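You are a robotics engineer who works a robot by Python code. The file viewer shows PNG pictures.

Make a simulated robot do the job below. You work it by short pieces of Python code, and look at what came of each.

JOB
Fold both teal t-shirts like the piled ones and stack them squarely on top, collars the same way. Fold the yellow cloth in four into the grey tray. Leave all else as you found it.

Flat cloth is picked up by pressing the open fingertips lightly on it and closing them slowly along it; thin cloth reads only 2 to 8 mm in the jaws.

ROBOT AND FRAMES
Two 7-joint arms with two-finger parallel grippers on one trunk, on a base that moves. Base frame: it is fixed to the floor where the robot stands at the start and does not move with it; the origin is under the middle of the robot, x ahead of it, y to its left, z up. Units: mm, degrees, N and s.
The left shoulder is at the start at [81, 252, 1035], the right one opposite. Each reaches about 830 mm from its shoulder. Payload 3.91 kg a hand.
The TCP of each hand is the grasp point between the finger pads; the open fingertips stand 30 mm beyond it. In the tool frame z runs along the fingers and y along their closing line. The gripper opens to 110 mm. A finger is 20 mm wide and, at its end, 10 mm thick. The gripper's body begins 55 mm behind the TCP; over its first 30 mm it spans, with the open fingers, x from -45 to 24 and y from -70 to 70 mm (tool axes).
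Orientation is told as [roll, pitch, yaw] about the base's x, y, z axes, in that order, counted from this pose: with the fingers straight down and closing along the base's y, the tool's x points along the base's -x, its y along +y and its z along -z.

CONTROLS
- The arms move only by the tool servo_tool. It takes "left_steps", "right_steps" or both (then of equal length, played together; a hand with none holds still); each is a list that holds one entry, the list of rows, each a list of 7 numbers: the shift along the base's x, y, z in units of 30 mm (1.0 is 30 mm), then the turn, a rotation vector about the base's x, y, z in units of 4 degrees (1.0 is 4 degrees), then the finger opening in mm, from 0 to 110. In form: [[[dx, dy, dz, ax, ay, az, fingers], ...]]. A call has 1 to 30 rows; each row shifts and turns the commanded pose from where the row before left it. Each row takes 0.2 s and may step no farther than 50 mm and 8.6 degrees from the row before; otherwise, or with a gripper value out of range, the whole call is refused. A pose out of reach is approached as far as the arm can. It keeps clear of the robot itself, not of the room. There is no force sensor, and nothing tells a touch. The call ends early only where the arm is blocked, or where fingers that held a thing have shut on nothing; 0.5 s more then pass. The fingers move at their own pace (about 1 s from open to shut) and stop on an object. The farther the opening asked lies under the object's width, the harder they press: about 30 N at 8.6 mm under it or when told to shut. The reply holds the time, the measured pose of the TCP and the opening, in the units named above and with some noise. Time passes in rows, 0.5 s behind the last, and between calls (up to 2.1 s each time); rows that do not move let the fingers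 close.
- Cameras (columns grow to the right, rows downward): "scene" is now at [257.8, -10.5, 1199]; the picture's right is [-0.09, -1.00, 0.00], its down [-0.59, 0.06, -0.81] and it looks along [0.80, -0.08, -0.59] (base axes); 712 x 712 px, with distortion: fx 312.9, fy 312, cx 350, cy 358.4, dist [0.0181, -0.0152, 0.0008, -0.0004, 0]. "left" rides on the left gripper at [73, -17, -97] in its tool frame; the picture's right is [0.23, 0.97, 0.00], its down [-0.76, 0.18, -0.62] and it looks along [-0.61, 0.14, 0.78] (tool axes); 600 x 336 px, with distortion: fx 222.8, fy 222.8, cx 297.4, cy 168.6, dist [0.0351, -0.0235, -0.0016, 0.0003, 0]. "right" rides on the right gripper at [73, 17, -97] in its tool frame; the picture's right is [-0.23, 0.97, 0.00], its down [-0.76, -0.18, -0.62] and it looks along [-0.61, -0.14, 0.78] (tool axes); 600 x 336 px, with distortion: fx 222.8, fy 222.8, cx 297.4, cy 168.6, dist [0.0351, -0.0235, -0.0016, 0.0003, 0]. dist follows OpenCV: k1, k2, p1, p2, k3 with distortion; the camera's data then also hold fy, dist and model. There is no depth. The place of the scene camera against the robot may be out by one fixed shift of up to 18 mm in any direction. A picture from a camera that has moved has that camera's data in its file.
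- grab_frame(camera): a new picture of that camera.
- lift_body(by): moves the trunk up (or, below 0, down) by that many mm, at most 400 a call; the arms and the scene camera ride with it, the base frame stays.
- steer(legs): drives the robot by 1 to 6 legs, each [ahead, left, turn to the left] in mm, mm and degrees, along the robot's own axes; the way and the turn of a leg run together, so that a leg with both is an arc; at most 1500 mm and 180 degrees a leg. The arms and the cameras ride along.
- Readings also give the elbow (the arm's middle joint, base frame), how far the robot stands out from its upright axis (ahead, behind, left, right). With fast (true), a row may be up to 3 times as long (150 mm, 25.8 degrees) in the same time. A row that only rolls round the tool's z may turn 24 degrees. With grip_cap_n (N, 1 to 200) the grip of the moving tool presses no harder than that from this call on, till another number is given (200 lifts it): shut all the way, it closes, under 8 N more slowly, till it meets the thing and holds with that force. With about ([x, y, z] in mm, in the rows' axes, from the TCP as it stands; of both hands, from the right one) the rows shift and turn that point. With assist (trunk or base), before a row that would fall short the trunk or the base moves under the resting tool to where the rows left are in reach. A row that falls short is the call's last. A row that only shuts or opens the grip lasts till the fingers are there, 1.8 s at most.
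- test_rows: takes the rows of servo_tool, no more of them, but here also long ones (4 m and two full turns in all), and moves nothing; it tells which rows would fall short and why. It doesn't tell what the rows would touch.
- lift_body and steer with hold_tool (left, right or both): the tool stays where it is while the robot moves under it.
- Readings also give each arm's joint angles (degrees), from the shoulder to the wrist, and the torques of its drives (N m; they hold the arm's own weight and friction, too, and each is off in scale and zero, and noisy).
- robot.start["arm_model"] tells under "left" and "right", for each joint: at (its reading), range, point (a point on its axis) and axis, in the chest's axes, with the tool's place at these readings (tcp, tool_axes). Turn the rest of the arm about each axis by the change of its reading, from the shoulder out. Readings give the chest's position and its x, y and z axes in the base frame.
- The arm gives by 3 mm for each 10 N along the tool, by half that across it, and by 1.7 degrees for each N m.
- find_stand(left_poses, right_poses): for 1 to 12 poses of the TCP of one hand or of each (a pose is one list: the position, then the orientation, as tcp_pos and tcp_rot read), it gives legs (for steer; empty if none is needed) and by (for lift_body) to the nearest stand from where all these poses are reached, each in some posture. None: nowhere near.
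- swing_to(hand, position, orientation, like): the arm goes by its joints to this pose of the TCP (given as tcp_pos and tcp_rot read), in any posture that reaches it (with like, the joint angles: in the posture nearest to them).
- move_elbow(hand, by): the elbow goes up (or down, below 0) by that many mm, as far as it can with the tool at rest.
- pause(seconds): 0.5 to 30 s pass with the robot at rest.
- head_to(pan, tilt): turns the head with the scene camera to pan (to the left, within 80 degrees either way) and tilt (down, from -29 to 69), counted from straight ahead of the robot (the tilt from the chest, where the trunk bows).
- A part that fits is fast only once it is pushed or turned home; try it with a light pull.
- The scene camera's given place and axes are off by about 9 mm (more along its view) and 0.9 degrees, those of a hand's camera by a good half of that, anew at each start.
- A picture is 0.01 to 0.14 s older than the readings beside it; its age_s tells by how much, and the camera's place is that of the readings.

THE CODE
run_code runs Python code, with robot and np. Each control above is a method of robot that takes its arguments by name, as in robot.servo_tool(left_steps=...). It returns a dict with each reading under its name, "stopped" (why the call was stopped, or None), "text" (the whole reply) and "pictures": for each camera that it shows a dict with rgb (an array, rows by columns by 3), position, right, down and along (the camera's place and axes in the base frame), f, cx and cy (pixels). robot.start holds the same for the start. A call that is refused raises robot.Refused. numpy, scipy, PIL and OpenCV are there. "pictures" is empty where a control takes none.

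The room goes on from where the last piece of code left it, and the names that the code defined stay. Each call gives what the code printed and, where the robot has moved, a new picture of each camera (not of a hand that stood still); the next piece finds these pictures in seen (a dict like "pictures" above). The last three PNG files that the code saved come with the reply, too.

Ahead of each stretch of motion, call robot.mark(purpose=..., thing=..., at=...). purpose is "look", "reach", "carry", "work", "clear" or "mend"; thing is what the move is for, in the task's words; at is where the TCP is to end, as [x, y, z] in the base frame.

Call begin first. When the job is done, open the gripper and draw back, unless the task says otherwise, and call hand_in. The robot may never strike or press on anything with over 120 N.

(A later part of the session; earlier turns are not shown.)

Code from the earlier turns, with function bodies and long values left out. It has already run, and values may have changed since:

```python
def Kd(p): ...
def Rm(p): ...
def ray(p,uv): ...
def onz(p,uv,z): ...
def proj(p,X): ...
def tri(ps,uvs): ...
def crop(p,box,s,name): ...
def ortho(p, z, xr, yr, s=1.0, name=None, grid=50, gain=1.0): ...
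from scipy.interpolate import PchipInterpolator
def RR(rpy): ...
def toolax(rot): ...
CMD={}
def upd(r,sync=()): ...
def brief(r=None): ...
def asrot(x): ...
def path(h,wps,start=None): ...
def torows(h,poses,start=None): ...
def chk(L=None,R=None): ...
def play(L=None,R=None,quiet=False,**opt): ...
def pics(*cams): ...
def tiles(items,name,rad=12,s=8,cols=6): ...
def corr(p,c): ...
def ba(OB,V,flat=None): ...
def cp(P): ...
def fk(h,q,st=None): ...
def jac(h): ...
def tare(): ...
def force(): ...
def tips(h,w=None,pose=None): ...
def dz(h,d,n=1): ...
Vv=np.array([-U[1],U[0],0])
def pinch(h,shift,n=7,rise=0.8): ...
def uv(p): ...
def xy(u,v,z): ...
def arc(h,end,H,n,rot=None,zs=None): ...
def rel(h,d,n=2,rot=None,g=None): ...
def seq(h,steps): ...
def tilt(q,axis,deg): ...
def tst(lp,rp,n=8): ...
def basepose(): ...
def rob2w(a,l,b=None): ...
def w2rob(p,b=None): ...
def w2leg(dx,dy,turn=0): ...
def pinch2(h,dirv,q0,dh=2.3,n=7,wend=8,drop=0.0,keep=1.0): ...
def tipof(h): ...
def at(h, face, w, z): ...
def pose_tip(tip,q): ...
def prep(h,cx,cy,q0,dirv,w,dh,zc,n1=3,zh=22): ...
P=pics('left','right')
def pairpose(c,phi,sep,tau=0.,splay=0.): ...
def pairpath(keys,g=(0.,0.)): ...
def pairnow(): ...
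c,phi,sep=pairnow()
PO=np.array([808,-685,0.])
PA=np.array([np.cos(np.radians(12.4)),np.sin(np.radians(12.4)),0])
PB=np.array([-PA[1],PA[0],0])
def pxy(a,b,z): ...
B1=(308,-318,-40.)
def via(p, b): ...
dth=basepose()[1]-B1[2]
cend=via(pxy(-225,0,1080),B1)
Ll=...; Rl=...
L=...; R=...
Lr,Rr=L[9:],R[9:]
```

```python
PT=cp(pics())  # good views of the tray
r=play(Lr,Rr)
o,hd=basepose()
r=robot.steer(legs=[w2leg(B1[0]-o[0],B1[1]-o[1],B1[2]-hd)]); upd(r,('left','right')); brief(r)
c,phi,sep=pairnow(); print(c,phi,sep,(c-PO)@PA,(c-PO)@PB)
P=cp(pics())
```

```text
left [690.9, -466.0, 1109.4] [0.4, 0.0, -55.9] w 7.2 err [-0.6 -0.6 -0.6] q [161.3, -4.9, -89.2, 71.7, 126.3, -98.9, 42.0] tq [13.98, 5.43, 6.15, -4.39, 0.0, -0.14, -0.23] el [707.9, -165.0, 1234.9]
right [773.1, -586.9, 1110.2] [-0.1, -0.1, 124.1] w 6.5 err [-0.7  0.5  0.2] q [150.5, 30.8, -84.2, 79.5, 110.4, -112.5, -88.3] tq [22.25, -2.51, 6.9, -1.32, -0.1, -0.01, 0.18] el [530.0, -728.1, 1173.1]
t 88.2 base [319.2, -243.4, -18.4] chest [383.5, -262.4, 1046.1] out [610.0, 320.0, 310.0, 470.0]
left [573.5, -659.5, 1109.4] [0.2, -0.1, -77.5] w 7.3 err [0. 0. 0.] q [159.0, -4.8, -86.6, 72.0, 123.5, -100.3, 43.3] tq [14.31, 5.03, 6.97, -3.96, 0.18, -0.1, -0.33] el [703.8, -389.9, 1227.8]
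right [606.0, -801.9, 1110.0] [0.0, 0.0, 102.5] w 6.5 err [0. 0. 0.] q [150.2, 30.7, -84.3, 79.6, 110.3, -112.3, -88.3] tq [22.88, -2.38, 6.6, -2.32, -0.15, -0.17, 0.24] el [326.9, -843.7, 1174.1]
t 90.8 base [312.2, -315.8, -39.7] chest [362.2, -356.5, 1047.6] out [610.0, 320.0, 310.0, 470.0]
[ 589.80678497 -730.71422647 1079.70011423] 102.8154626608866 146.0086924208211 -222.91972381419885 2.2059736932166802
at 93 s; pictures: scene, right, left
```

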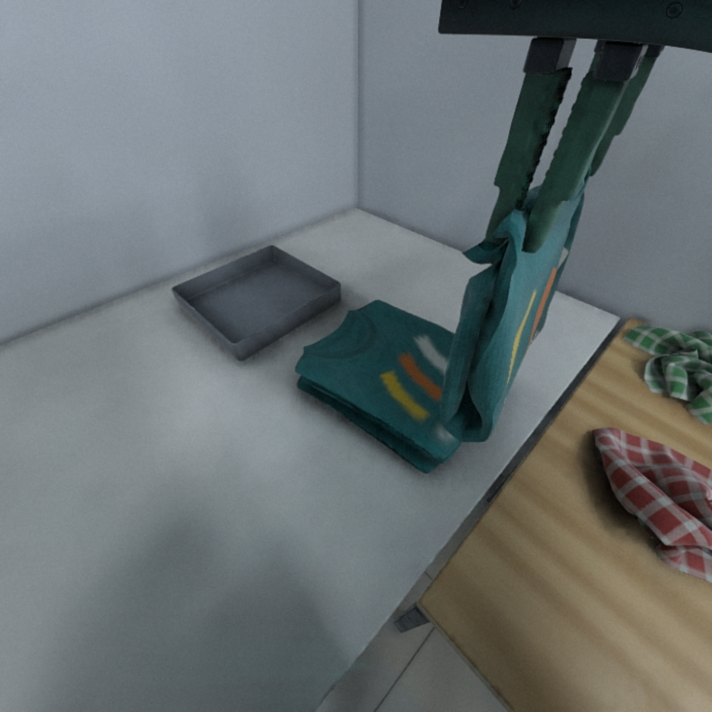

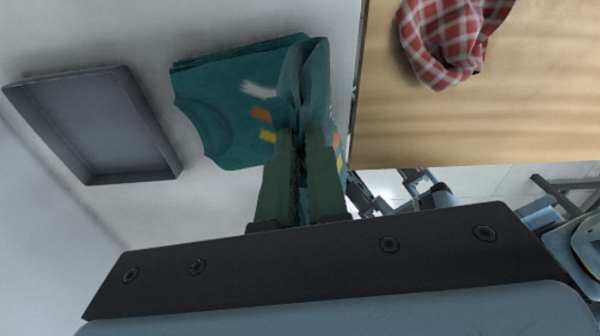

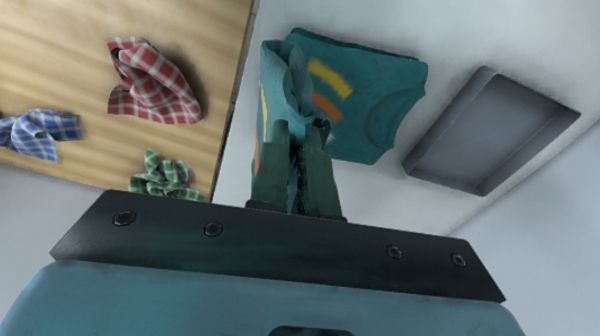

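```python
def pab(p): d=np.array(p)-PO; return np.round([d@PA,d@PB,p[2]],1)
X,e=tri([P['scene'],P['left']],[(468,440),(272,40)]); print(pab(X),e)
def portho(p,z,name,ar=(-320,80),br=(-170,170),s=2.4,frame=None):
    O,A,B=frame or (PO,PA,PB)
    M=np.stack([A,B,[0,0,1]]); q=dict(p); q['position']=M@(np.array(p['position'])-O)
    for k in('right','down','along'): q[k]=M@np.array(p[k])
    return ortho(q,z,ar,br,s,name,50,gain=1.4)
portho(P['left'],853,'a.png');portho(P['right'],853,'b.png');portho(P['scene'],853,'c.png')
```

```text
[-255.1   95.   903.3] [1.7533633381404252, 1.753363338140627]
at 93 s; pictures: a.png, b.png, c.png
```

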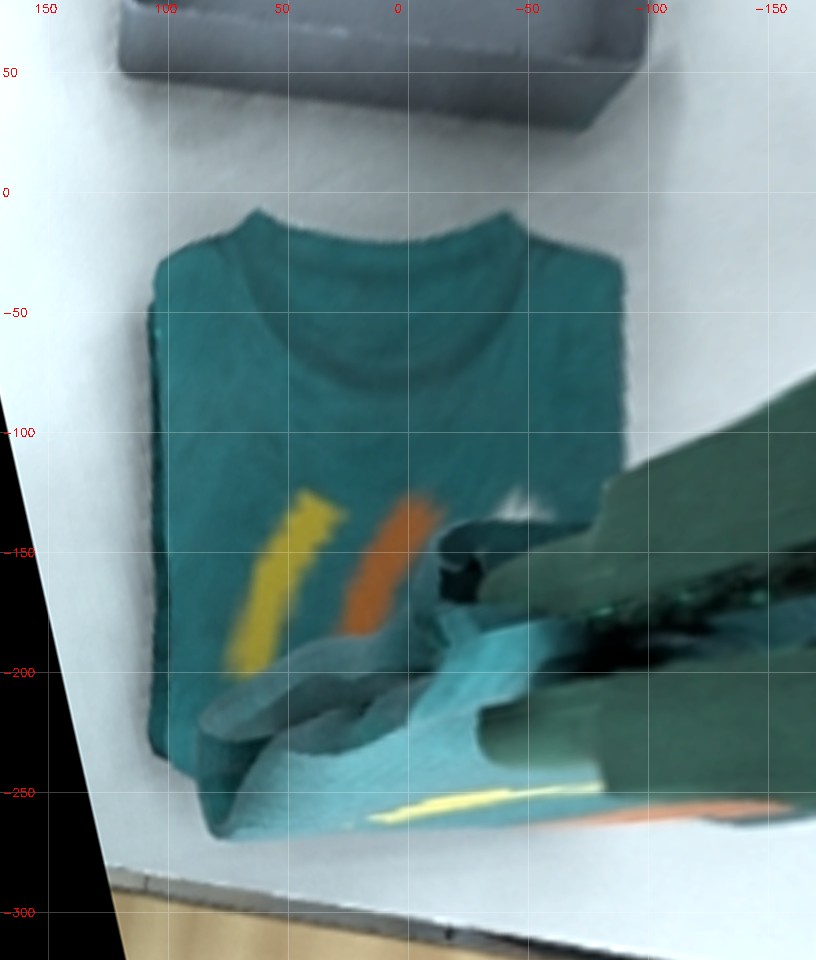

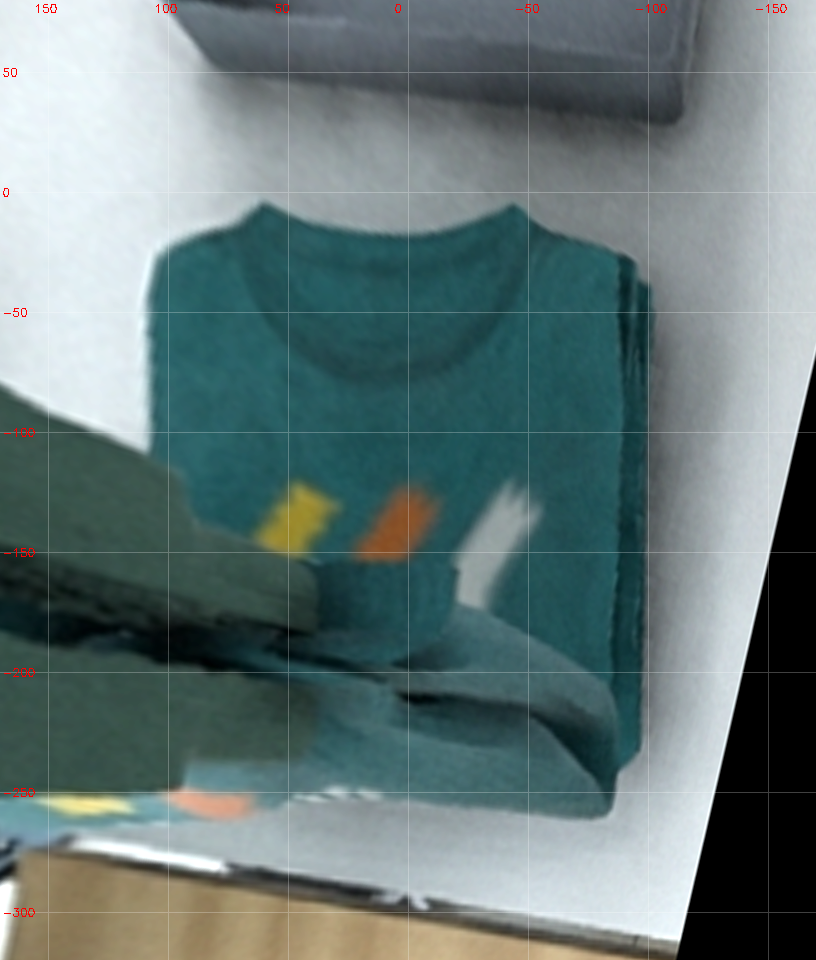

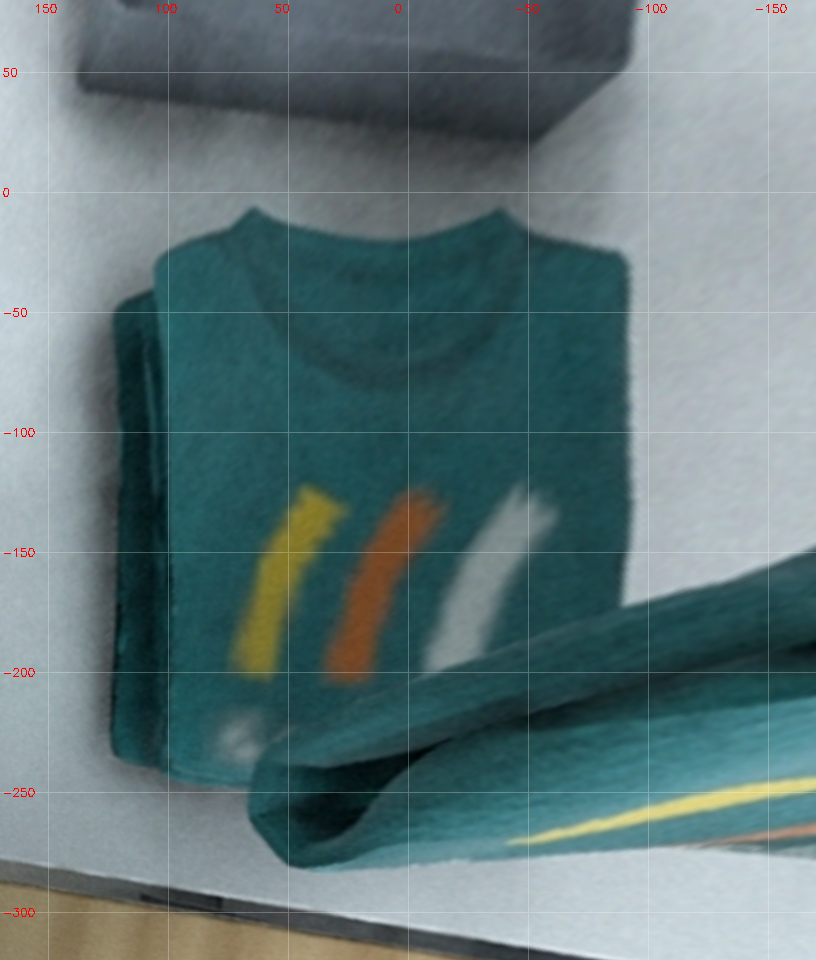

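```python
PO=pxy(-6,7,0); c,phi,sep=pairnow()
keys=[(0,c,phi,sep,0),(3,pxy(-206,-1,1040),102.4,sep,0),(3,pxy(-168,-1,1008),102.4,sep,3),(3,pxy(-122,-1,964),102.4,sep,6),(3,pxy(-82,-1,921),102.4,sep,9),(3,pxy(-52,-1,886),102.4,sep,12)]
L,R=pairpath(keys); chk(L,R)
r=play(L[:9],R[:9]); Lr,Rr=L[9:],R[9:]
P=cp(pics())
portho(P['left'],865,'a.png');portho(P['right'],865,'b.png');portho(P['scene'],865,'c.png')
```

```text
left 15 max step 21.599999999999998 max turn 1.24
right 15 max step 21.599999999999998 max turn 1.24
every row is in reach
left [662.5, -637.2, 993.6] [5.9, 0.0, -77.5] w 7.3 err [-0.5 -1.2 -0.2] q [150.0, 6.6, -96.5, 88.5, 111.8, -91.8, 42.2] tq [17.05, 1.95, 7.66, -3.98, 0.06, -0.29, -0.15] el [772.1, -361.2, 1181.0]
right [693.2, -779.3, 993.6] [-6.0, 0.0, 102.5] w 6.5 err [-1.1 -0.7 -0.2] q [138.4, 24.1, -87.2, 79.0, 101.2, -95.0, -86.1] tq [24.51, -0.75, 7.7, -0.62, -0.1, 0.18, 0.27] el [376.8, -841.1, 1118.0]
t 95.1 base [312.0, -316.1, -39.8] chest [361.4, -357.5, 1047.6] out [650.0, 320.0, 320.0, 430.0]
at 95 s; pictures: scene, right, left, a.png, b.png, c.png
```

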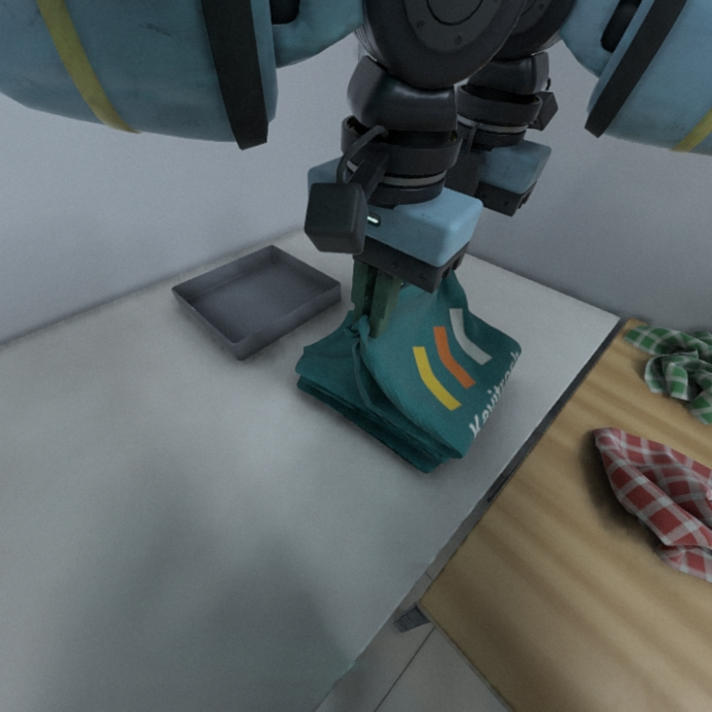

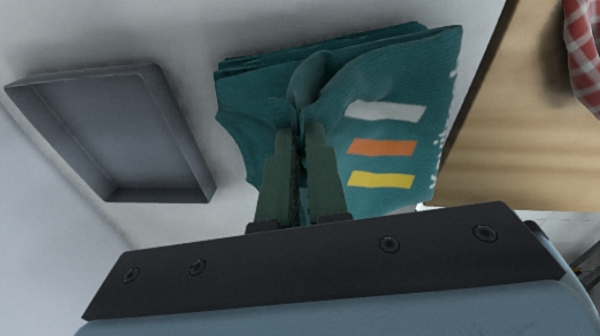

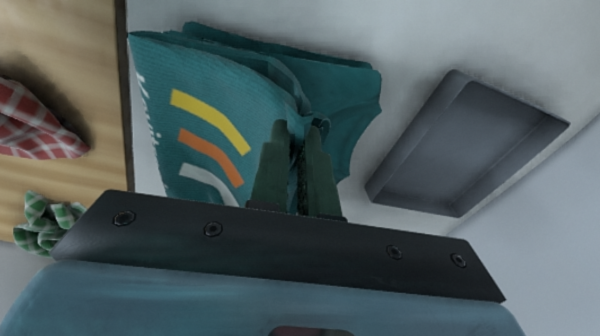

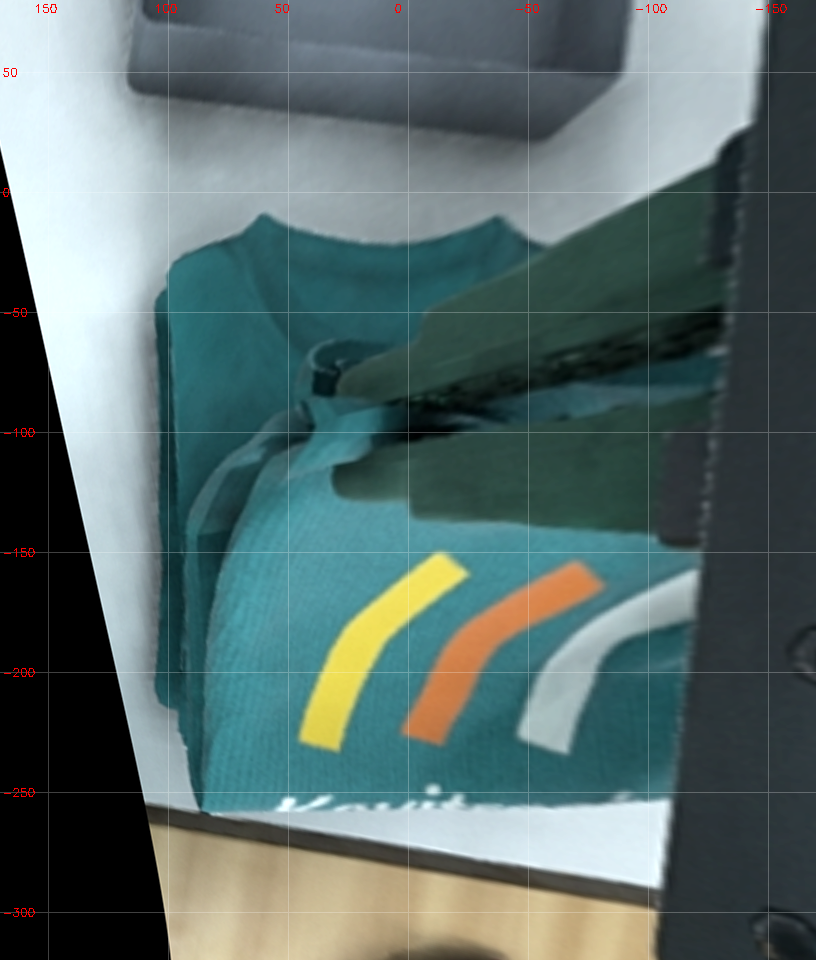

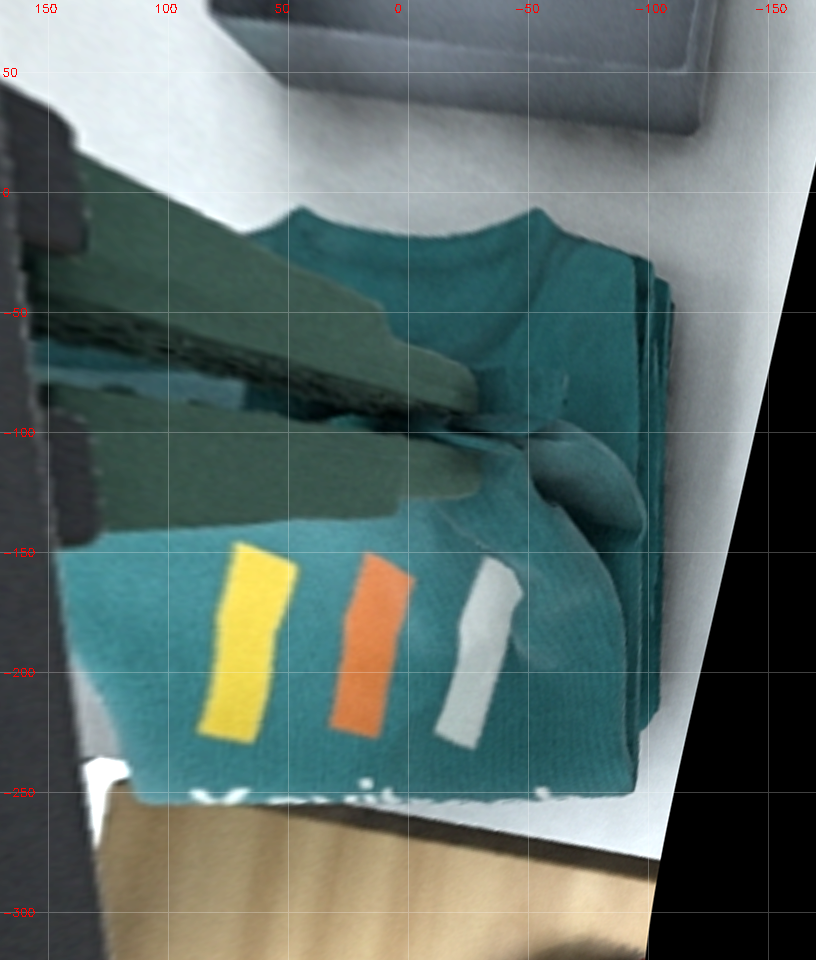

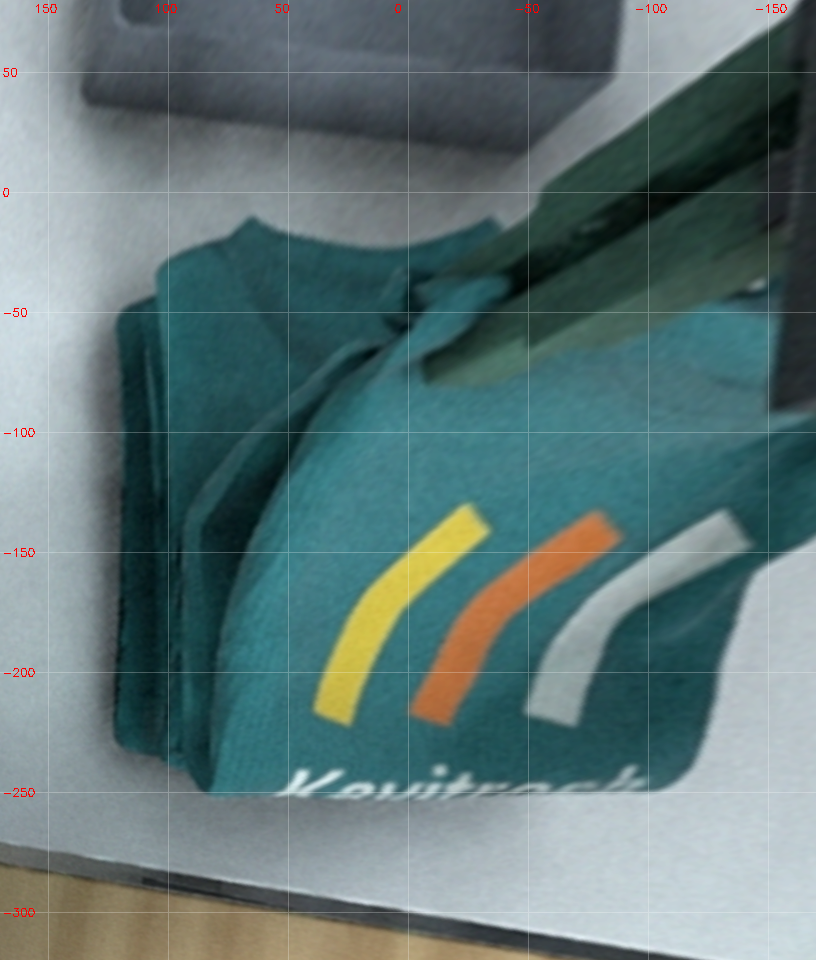

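```python
r=play(Lr,Rr)
P=cp(pics())
portho(P['left'],872,'a.png');portho(P['right'],872,'b.png');portho(P['scene'],872,'c.png')
```

```text
left [727.0, -622.7, 915.4] [12.1, -0.1, -77.5] w 7.2 err [-1.3 -1.1  0.1] q [144.7, 11.3, -104.9, 92.8, 101.0, -86.7, 40.3] tq [17.87, 1.8, 7.46, -3.49, -0.1, -0.47, -0.21] el [799.0, -347.0, 1149.1]
right [758.1, -765.0, 915.1] [-12.1, 0.2, 102.5] w 6.5 err [-1.5 -0.8 -0.2] q [130.4, 17.4, -89.6, 72.2, 94.6, -82.2, -87.4] tq [26.15, -0.49, 7.49, -0.26, -0.11, 0.24, 0.24] el [416.1, -824.0, 1075.1]
t 97.2 base [312.0, -316.1, -39.8] chest [361.2, -357.5, 1048.1] out [690.0, 320.0, 360.0, 390.0]
at 97 s; pictures: scene, right, left, a.png, b.png, c.png
```

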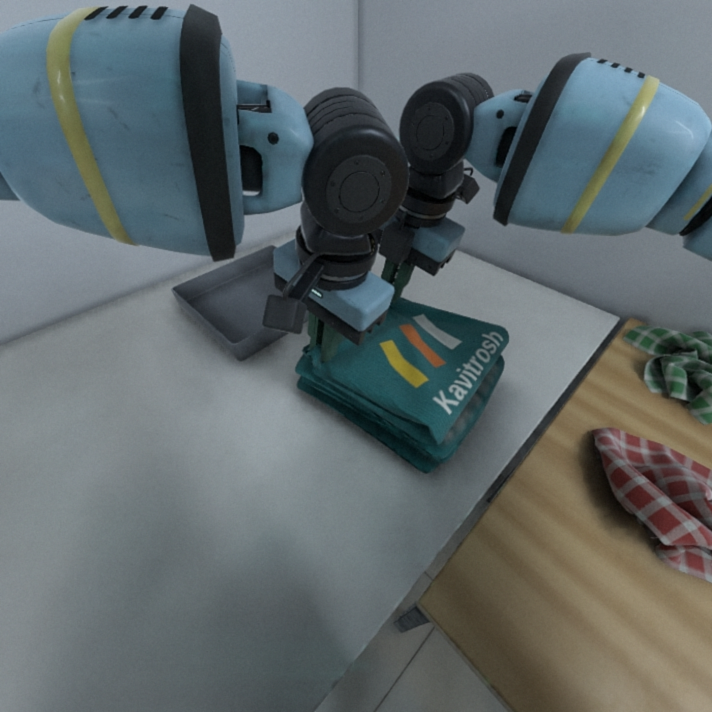

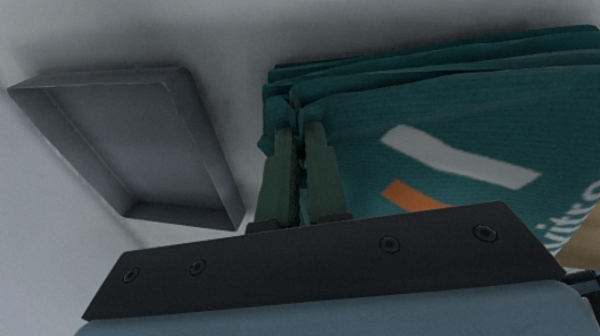

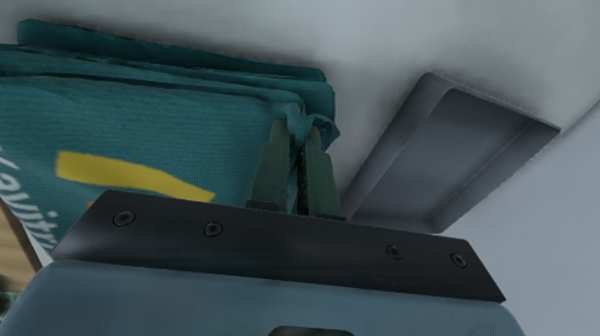

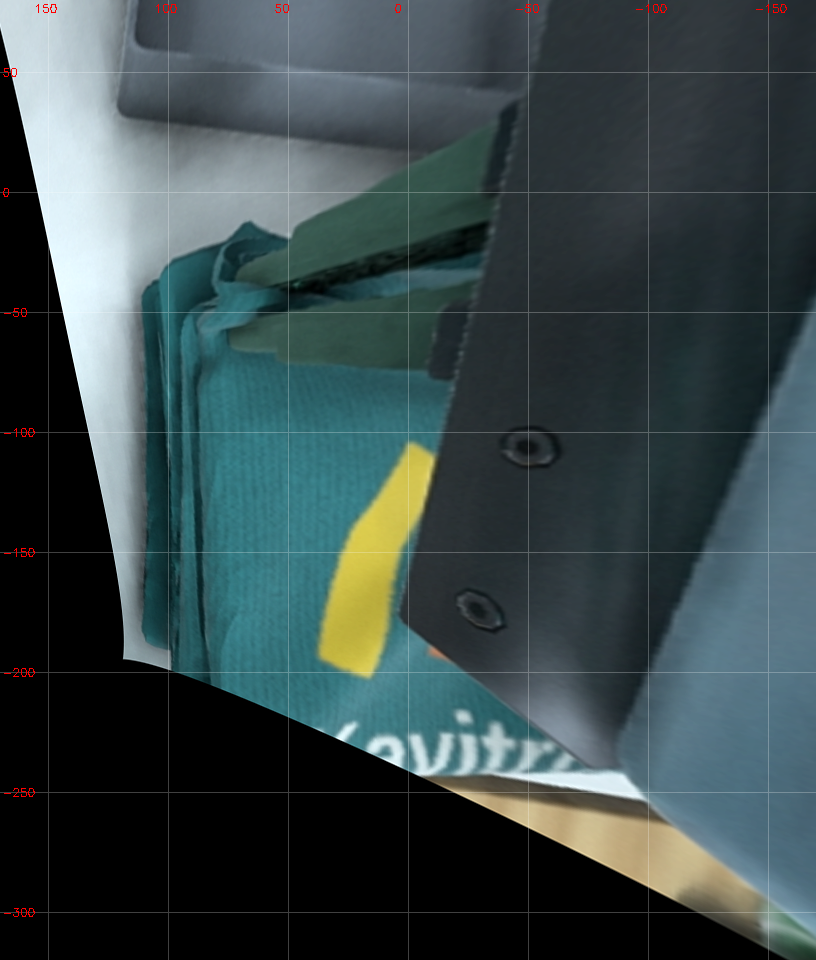

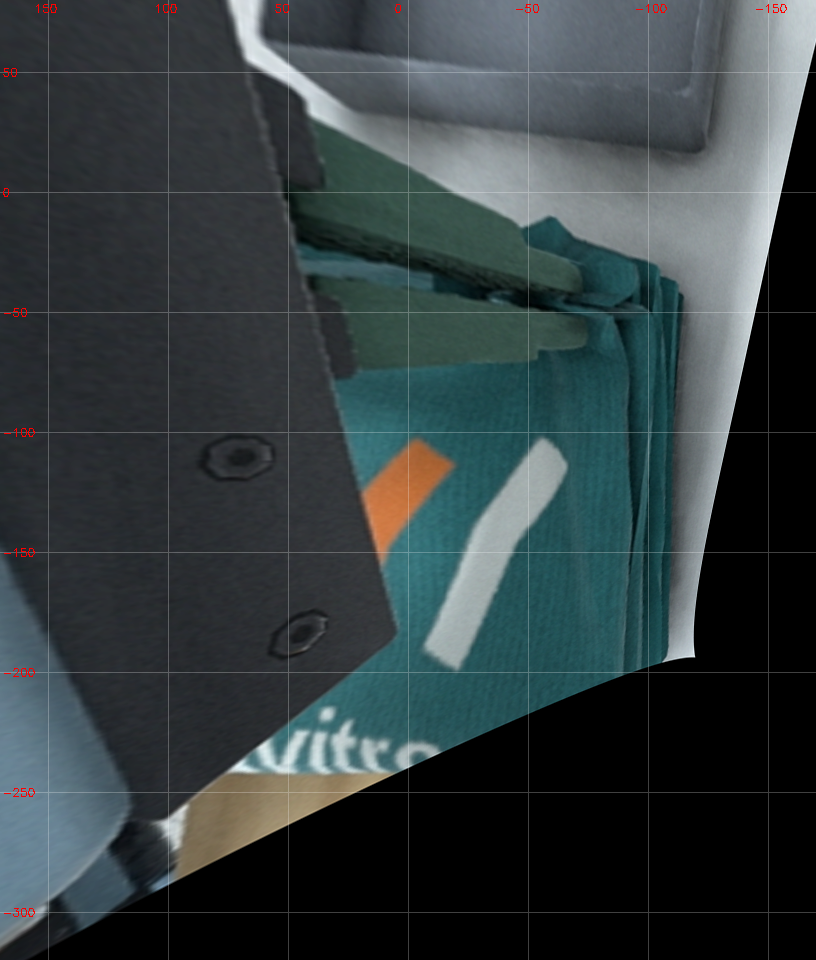

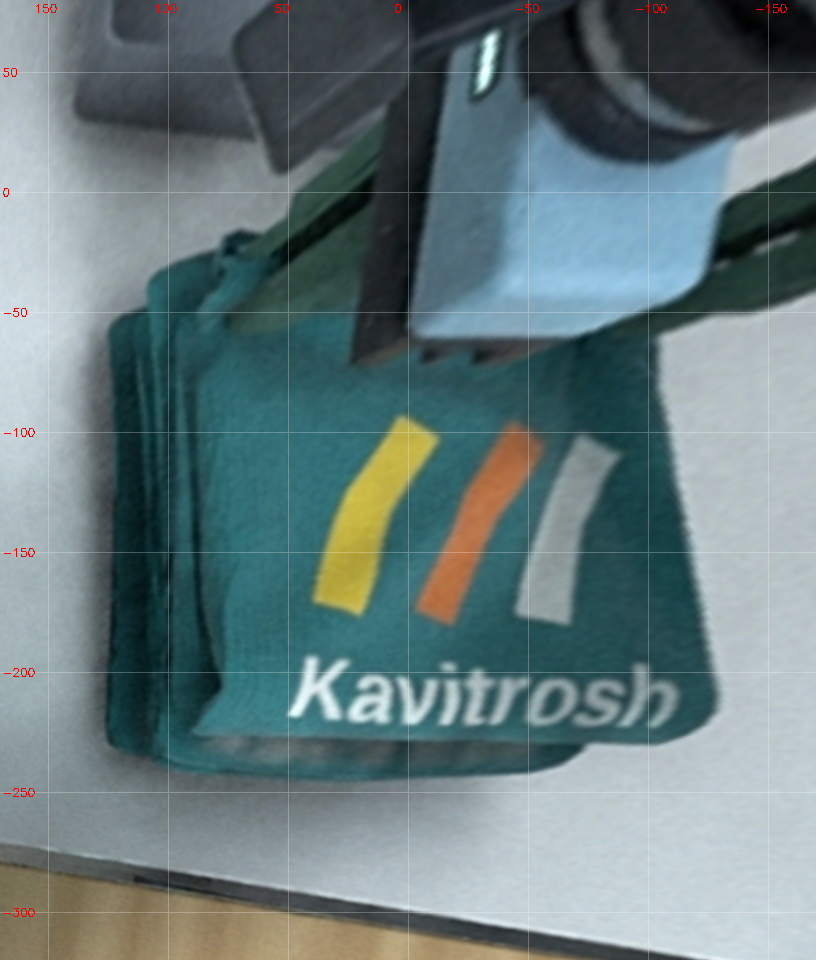

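```python
robot.mark(purpose="clear",thing="folded teal t-shirt on the pile",at=list(pxy(-10,74,970)))
L=seq('left',[(4,18*PA+[0,0,3],None,52)]);R=seq('right',[(4,18*PA+[0,0,3],None,52)])
chk(L,R)
r=play(L,R)
P=cp(pics())
crop(P['right'],(180,40,440,230),4,'a.png')
crop(P['left'],(180,40,440,230),4,'b.png')
```

```text
left 4 max step 4.5 max turn 0.0
right 4 max step 4.5 max turn 0.0
every row is in reach
left [745.4, -618.1, 917.8] [12.0, -0.2, -77.5] w 52.1 err [-0.5 -0.3 -0.5] q [144.6, 13.3, -105.0, 92.2, 100.5, -87.1, 37.8] tq [17.65, 0.5, 7.55, -3.37, -0.11, -0.19, -0.19] el [806.1, -337.1, 1146.7]
right [776.5, -760.7, 918.5] [-12.0, 0.1, 102.6] w 51.7 err [-0.7 -0.3  0.2] q [130.4, 13.6, -89.1, 66.3, 94.8, -82.9, -89.4] tq [26.62, -0.35, 7.39, 0.29, -0.03, 0.29, 0.24] el [433.1, -809.9, 1076.0]
t 98.5 base [312.0, -316.1, -39.8] chest [361.4, -357.5, 1048.1] out [700.0, 320.0, 370.0, 370.0]
at 98 s; pictures: scene, right, left, a.png, b.png
```

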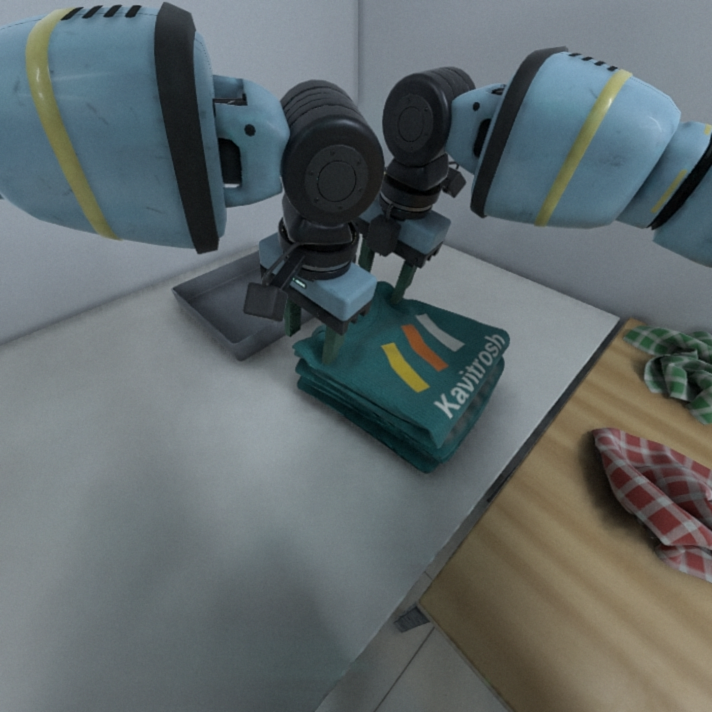

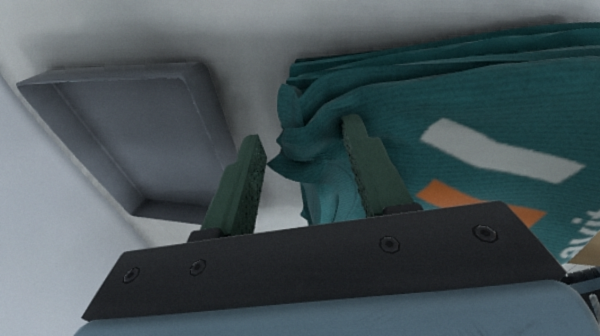

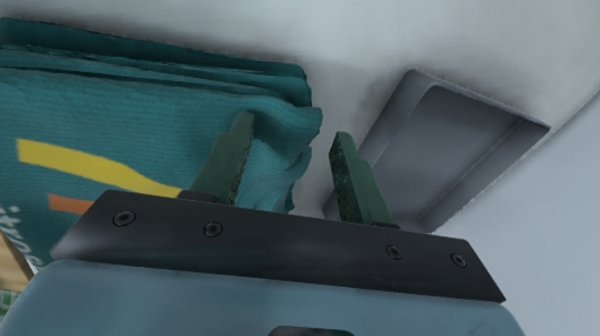

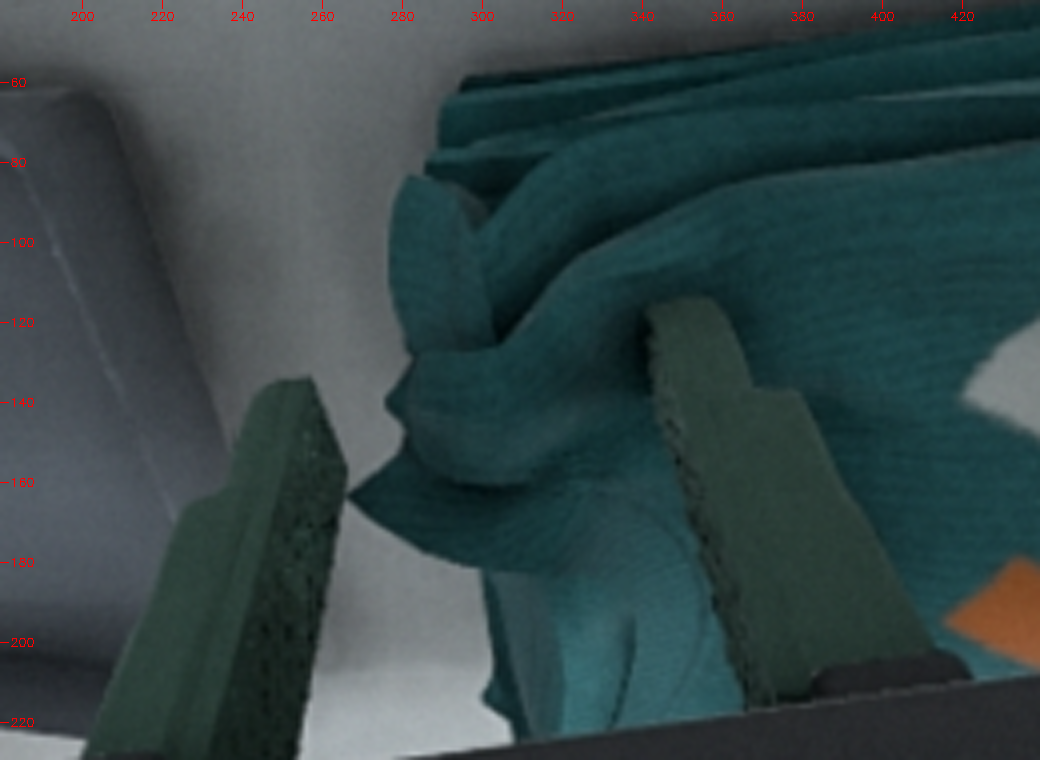

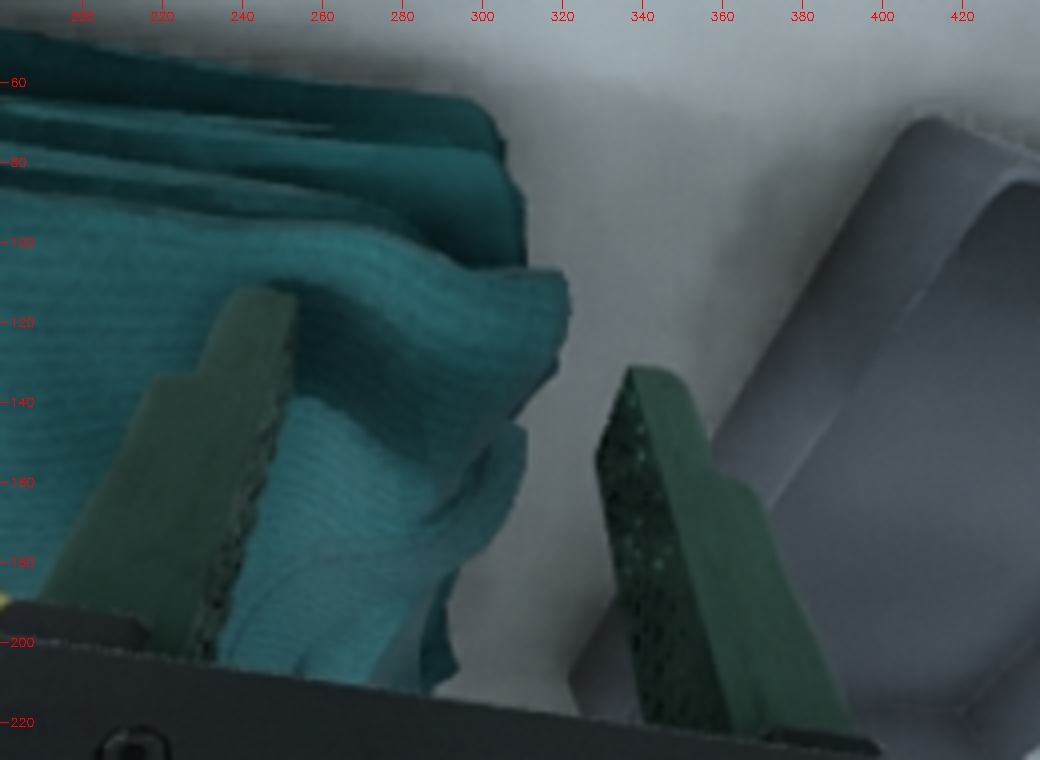

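```python
c,phi,sep=pairnow(); print(pab(c))
L,R=pairpath([(0,c,phi,sep,12),(3,c+16*PA+[0,0,-9],phi,sep,13),(4,c+46*PA+[0,0,-15],phi,sep,16),(3,c+52*PA+[0,0,55],phi,sep,20)],g=(52.,52.))
chk(L,R)
r=play(L,R)
P=cp(pics())
crop(P['right'],(200,10,600,230),2.6,'a.png')
crop(P['left'],(0,10,400,230),2.6,'b.png')
```

```text
[-34.  -1. 889.]
left 10 max step 33.0 max turn 1.52
right 10 max step 33.0 max turn 1.52
every row is in reach
left [792.1, -608.2, 972.5] [19.8, 0.0, -77.7] w 52.1 err [-0.6 -0.7  0.3] q [150.9, 14.5, -106.7, 88.5, 99.7, -92.5, 31.2] tq [17.63, 0.3, 7.0, -3.92, -0.31, -0.38, -0.28] el [799.0, -323.0, 1178.8]
right [822.6, -751.7, 972.6] [-20.1, -0.1, 102.5] w 51.7 err [-1.5 -1.6  0.4] q [133.4, 7.6, -85.6, 55.5, 96.1, -80.0, -93.6] tq [26.46, -1.06, 6.78, -0.12, 0.06, 0.38, 0.2] el [455.8, -783.0, 1094.9]
t 101.0 base [312.0, -316.0, -39.8] chest [361.3, -357.6, 1047.5] out [720.0, 320.0, 380.0, 340.0]
at 101 s; pictures: scene, right, left, a.png, b.png
```

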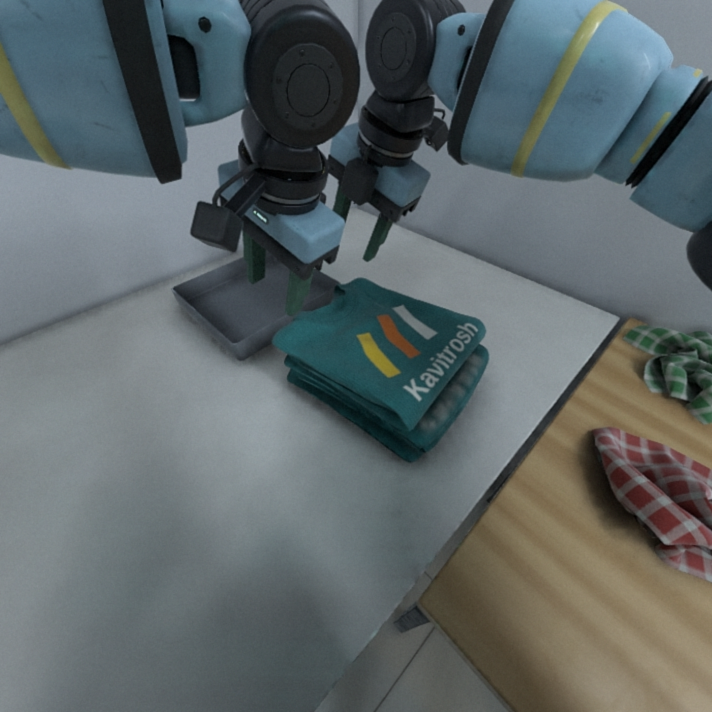

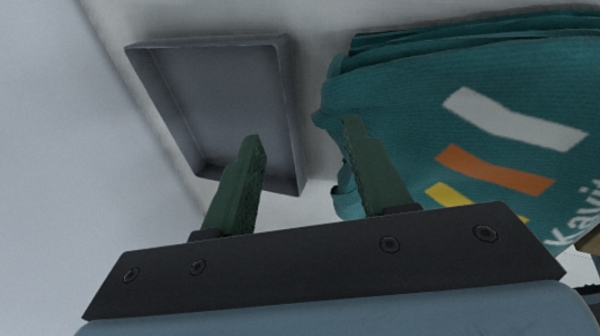

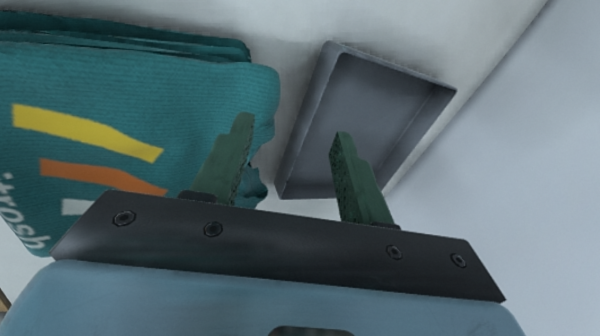

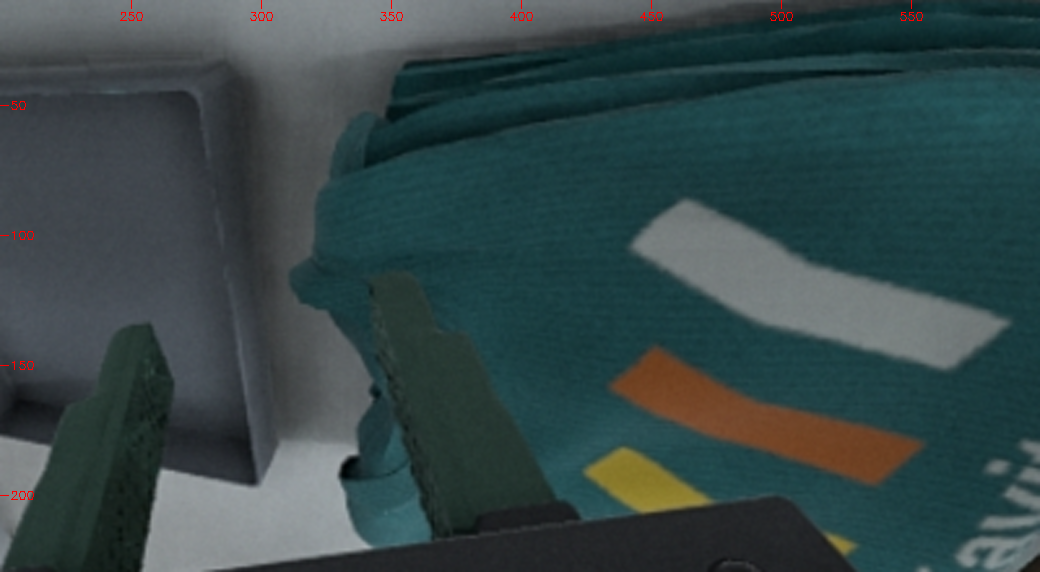

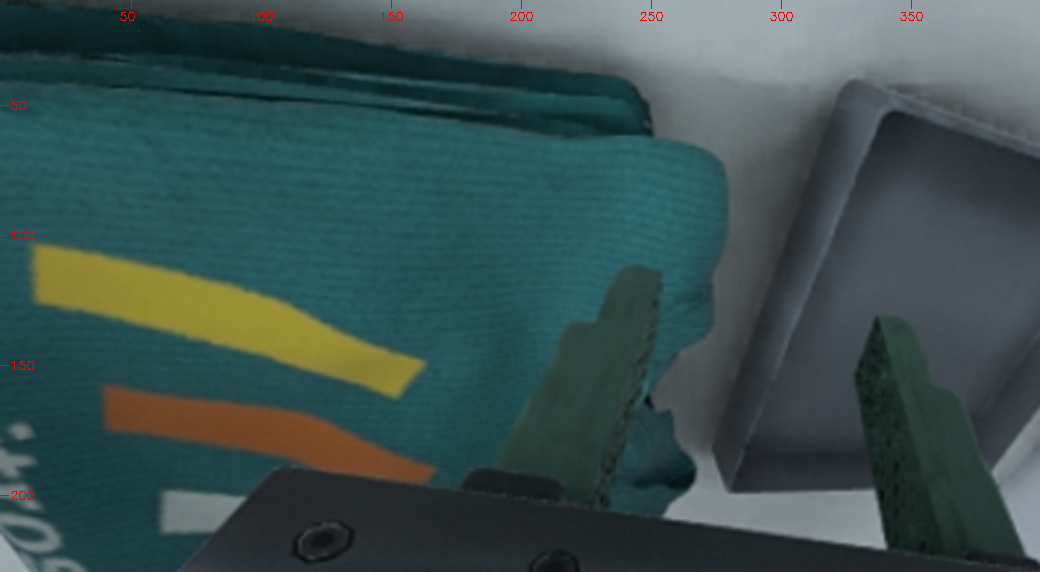

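```python
P6=P
portho(P['scene'],803,'a.png',ar=(-300,120));portho(P['scene'],875,'b.png',ar=(-300,120))
crop(P['scene'],(255,260,505,480),4,'c.png')
print(pab(onz(P['scene'],(411,462),803)[0]),pab(onz(P['scene'],(428,472.5),803)[0]),pab(onz(P['scene'],(287,378),803)[0]),pab(onz(P['scene'],(297,385),803)[0]))
```

```text
[-203.6   91.3  803. ] [-226.1   90.3  803. ] [ 12.1  89.5 803. ] [ -9.5  90.  803. ]
at 101 s; pictures: a.png, b.png, c.png
```

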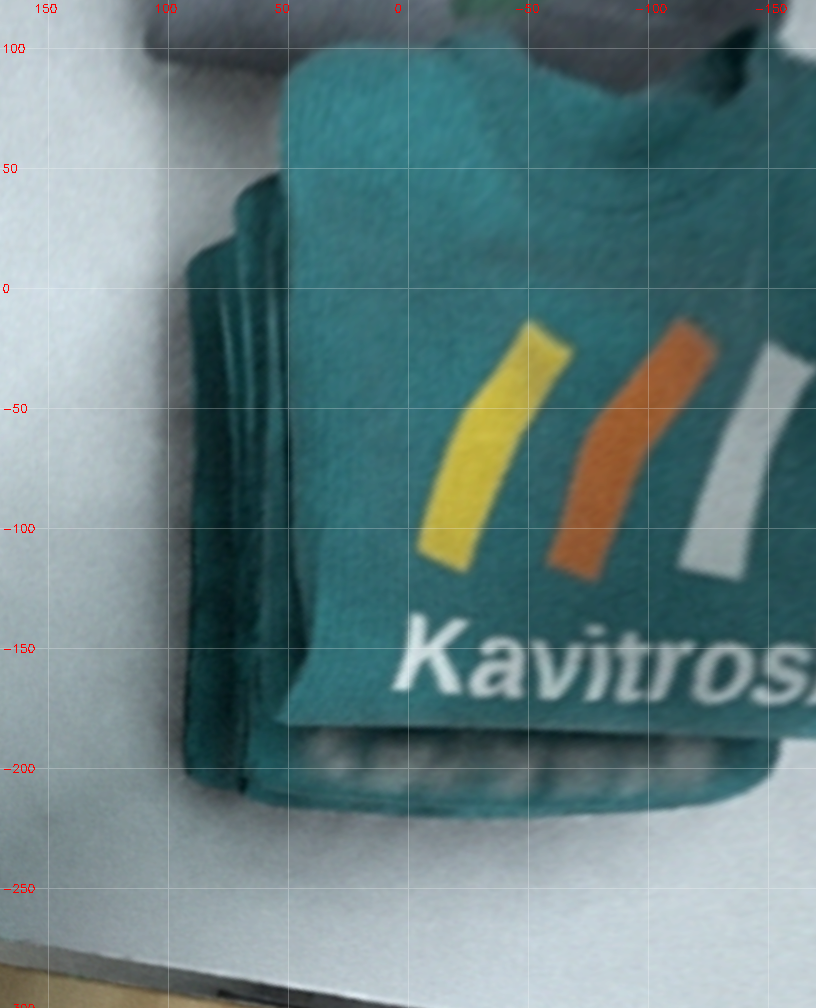

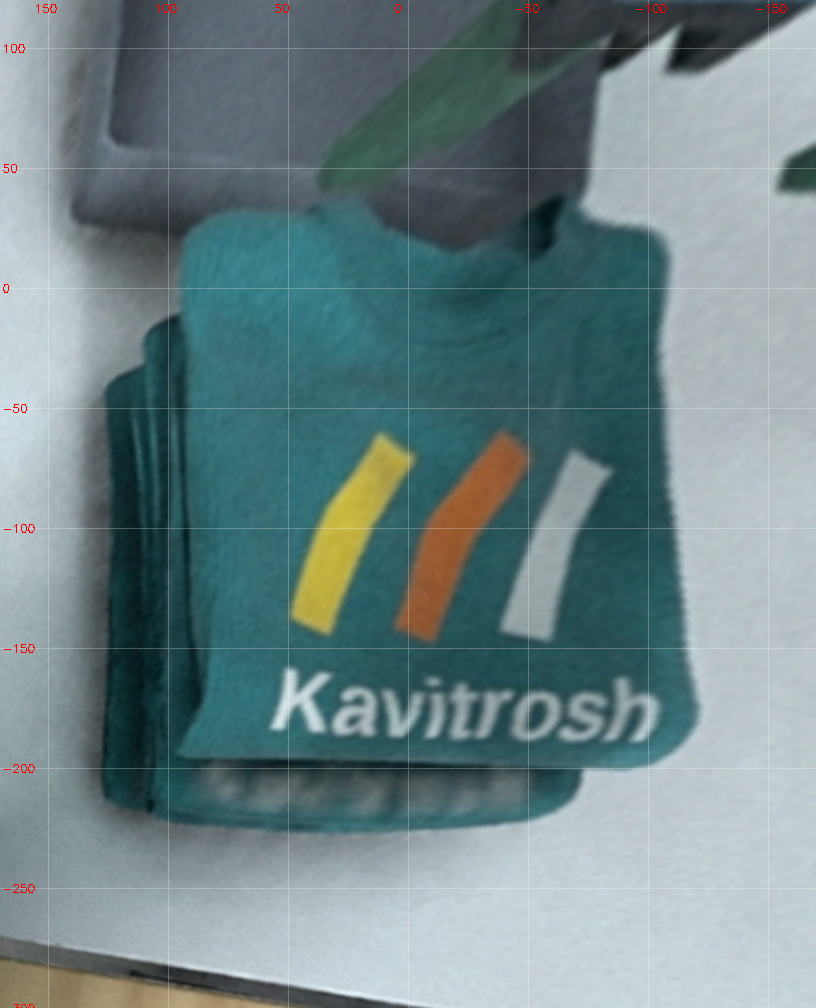

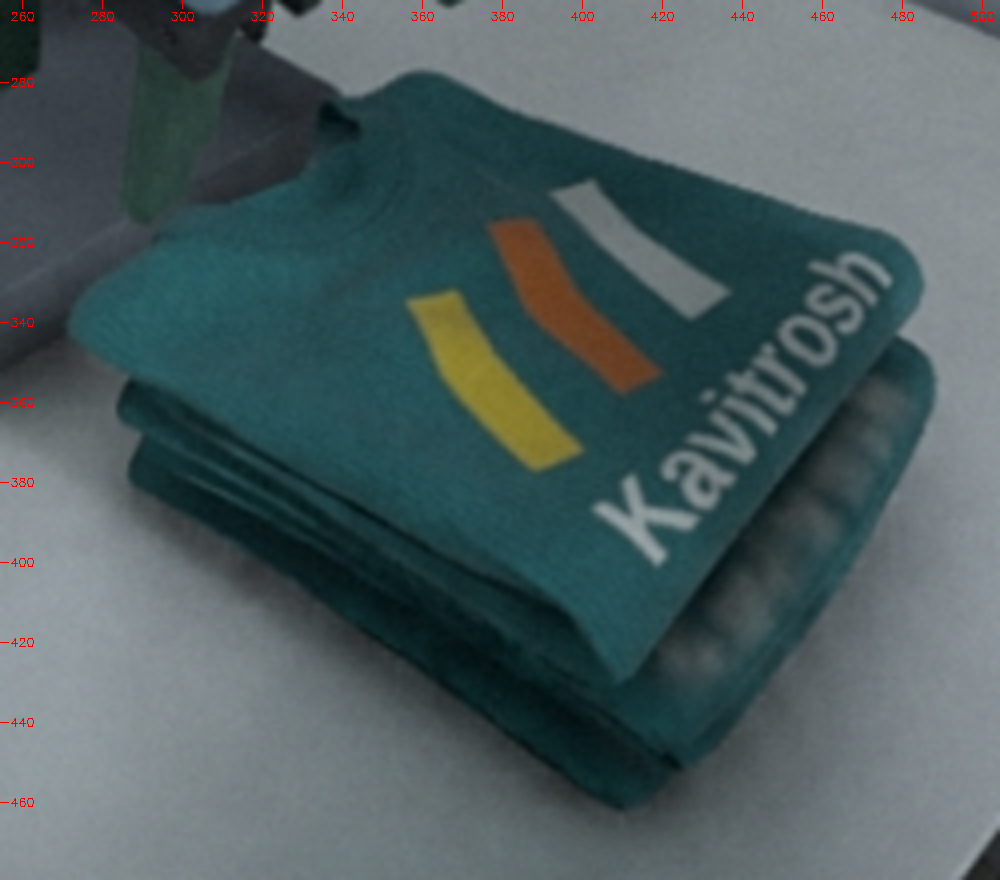

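```python
def zoom(p,box,s,name,g=2.0):
    q=dict(p); q['rgb']=np.clip(p['rgb'].astype(float)*g,0,255).astype(np.uint8); crop(q,box,s,name)
zoom(P['right'],(290,20,430,230),5,'a.png')
zoom(P['left'],(180,20,320,220),5,'b.png')
for n,a,b,c_ in [('yel near-left',(388.5,377.5),(12.5,126),None),('yel far-left',(356,334),(161.5,147.5),(440,181)),('yel far-right',(369,332),(152,162),(424,191)),('wh near-right',(437,332.5),None,(588,133.5)),('wh far-right',(403,304),None,(464,86))]:
    ps=[P['scene']];uvs=[a]
    if b: ps.append(P['left']);uvs.append(b)
    if c_: ps.append(P['right']);uvs.append(c_)
    X,e=tri(ps,uvs); print(n,pab(X),np.round(e,1))
```

```text
yel near-left [-143.5   53.   893.2] [7.6 7.6]
yel far-left [-71.4  18.6 884.2] [5.6 1.8 6.9]
yel far-right [-74.3  14.6 894.7] [ 8.1  2.4 10.1]
wh near-right [-151.2  -39.5  891.4] [1.7 1.7]
wh far-right [-80.2 -73.  885.1] [1.8 1.8]
at 101 s; pictures: a.png, b.png
```

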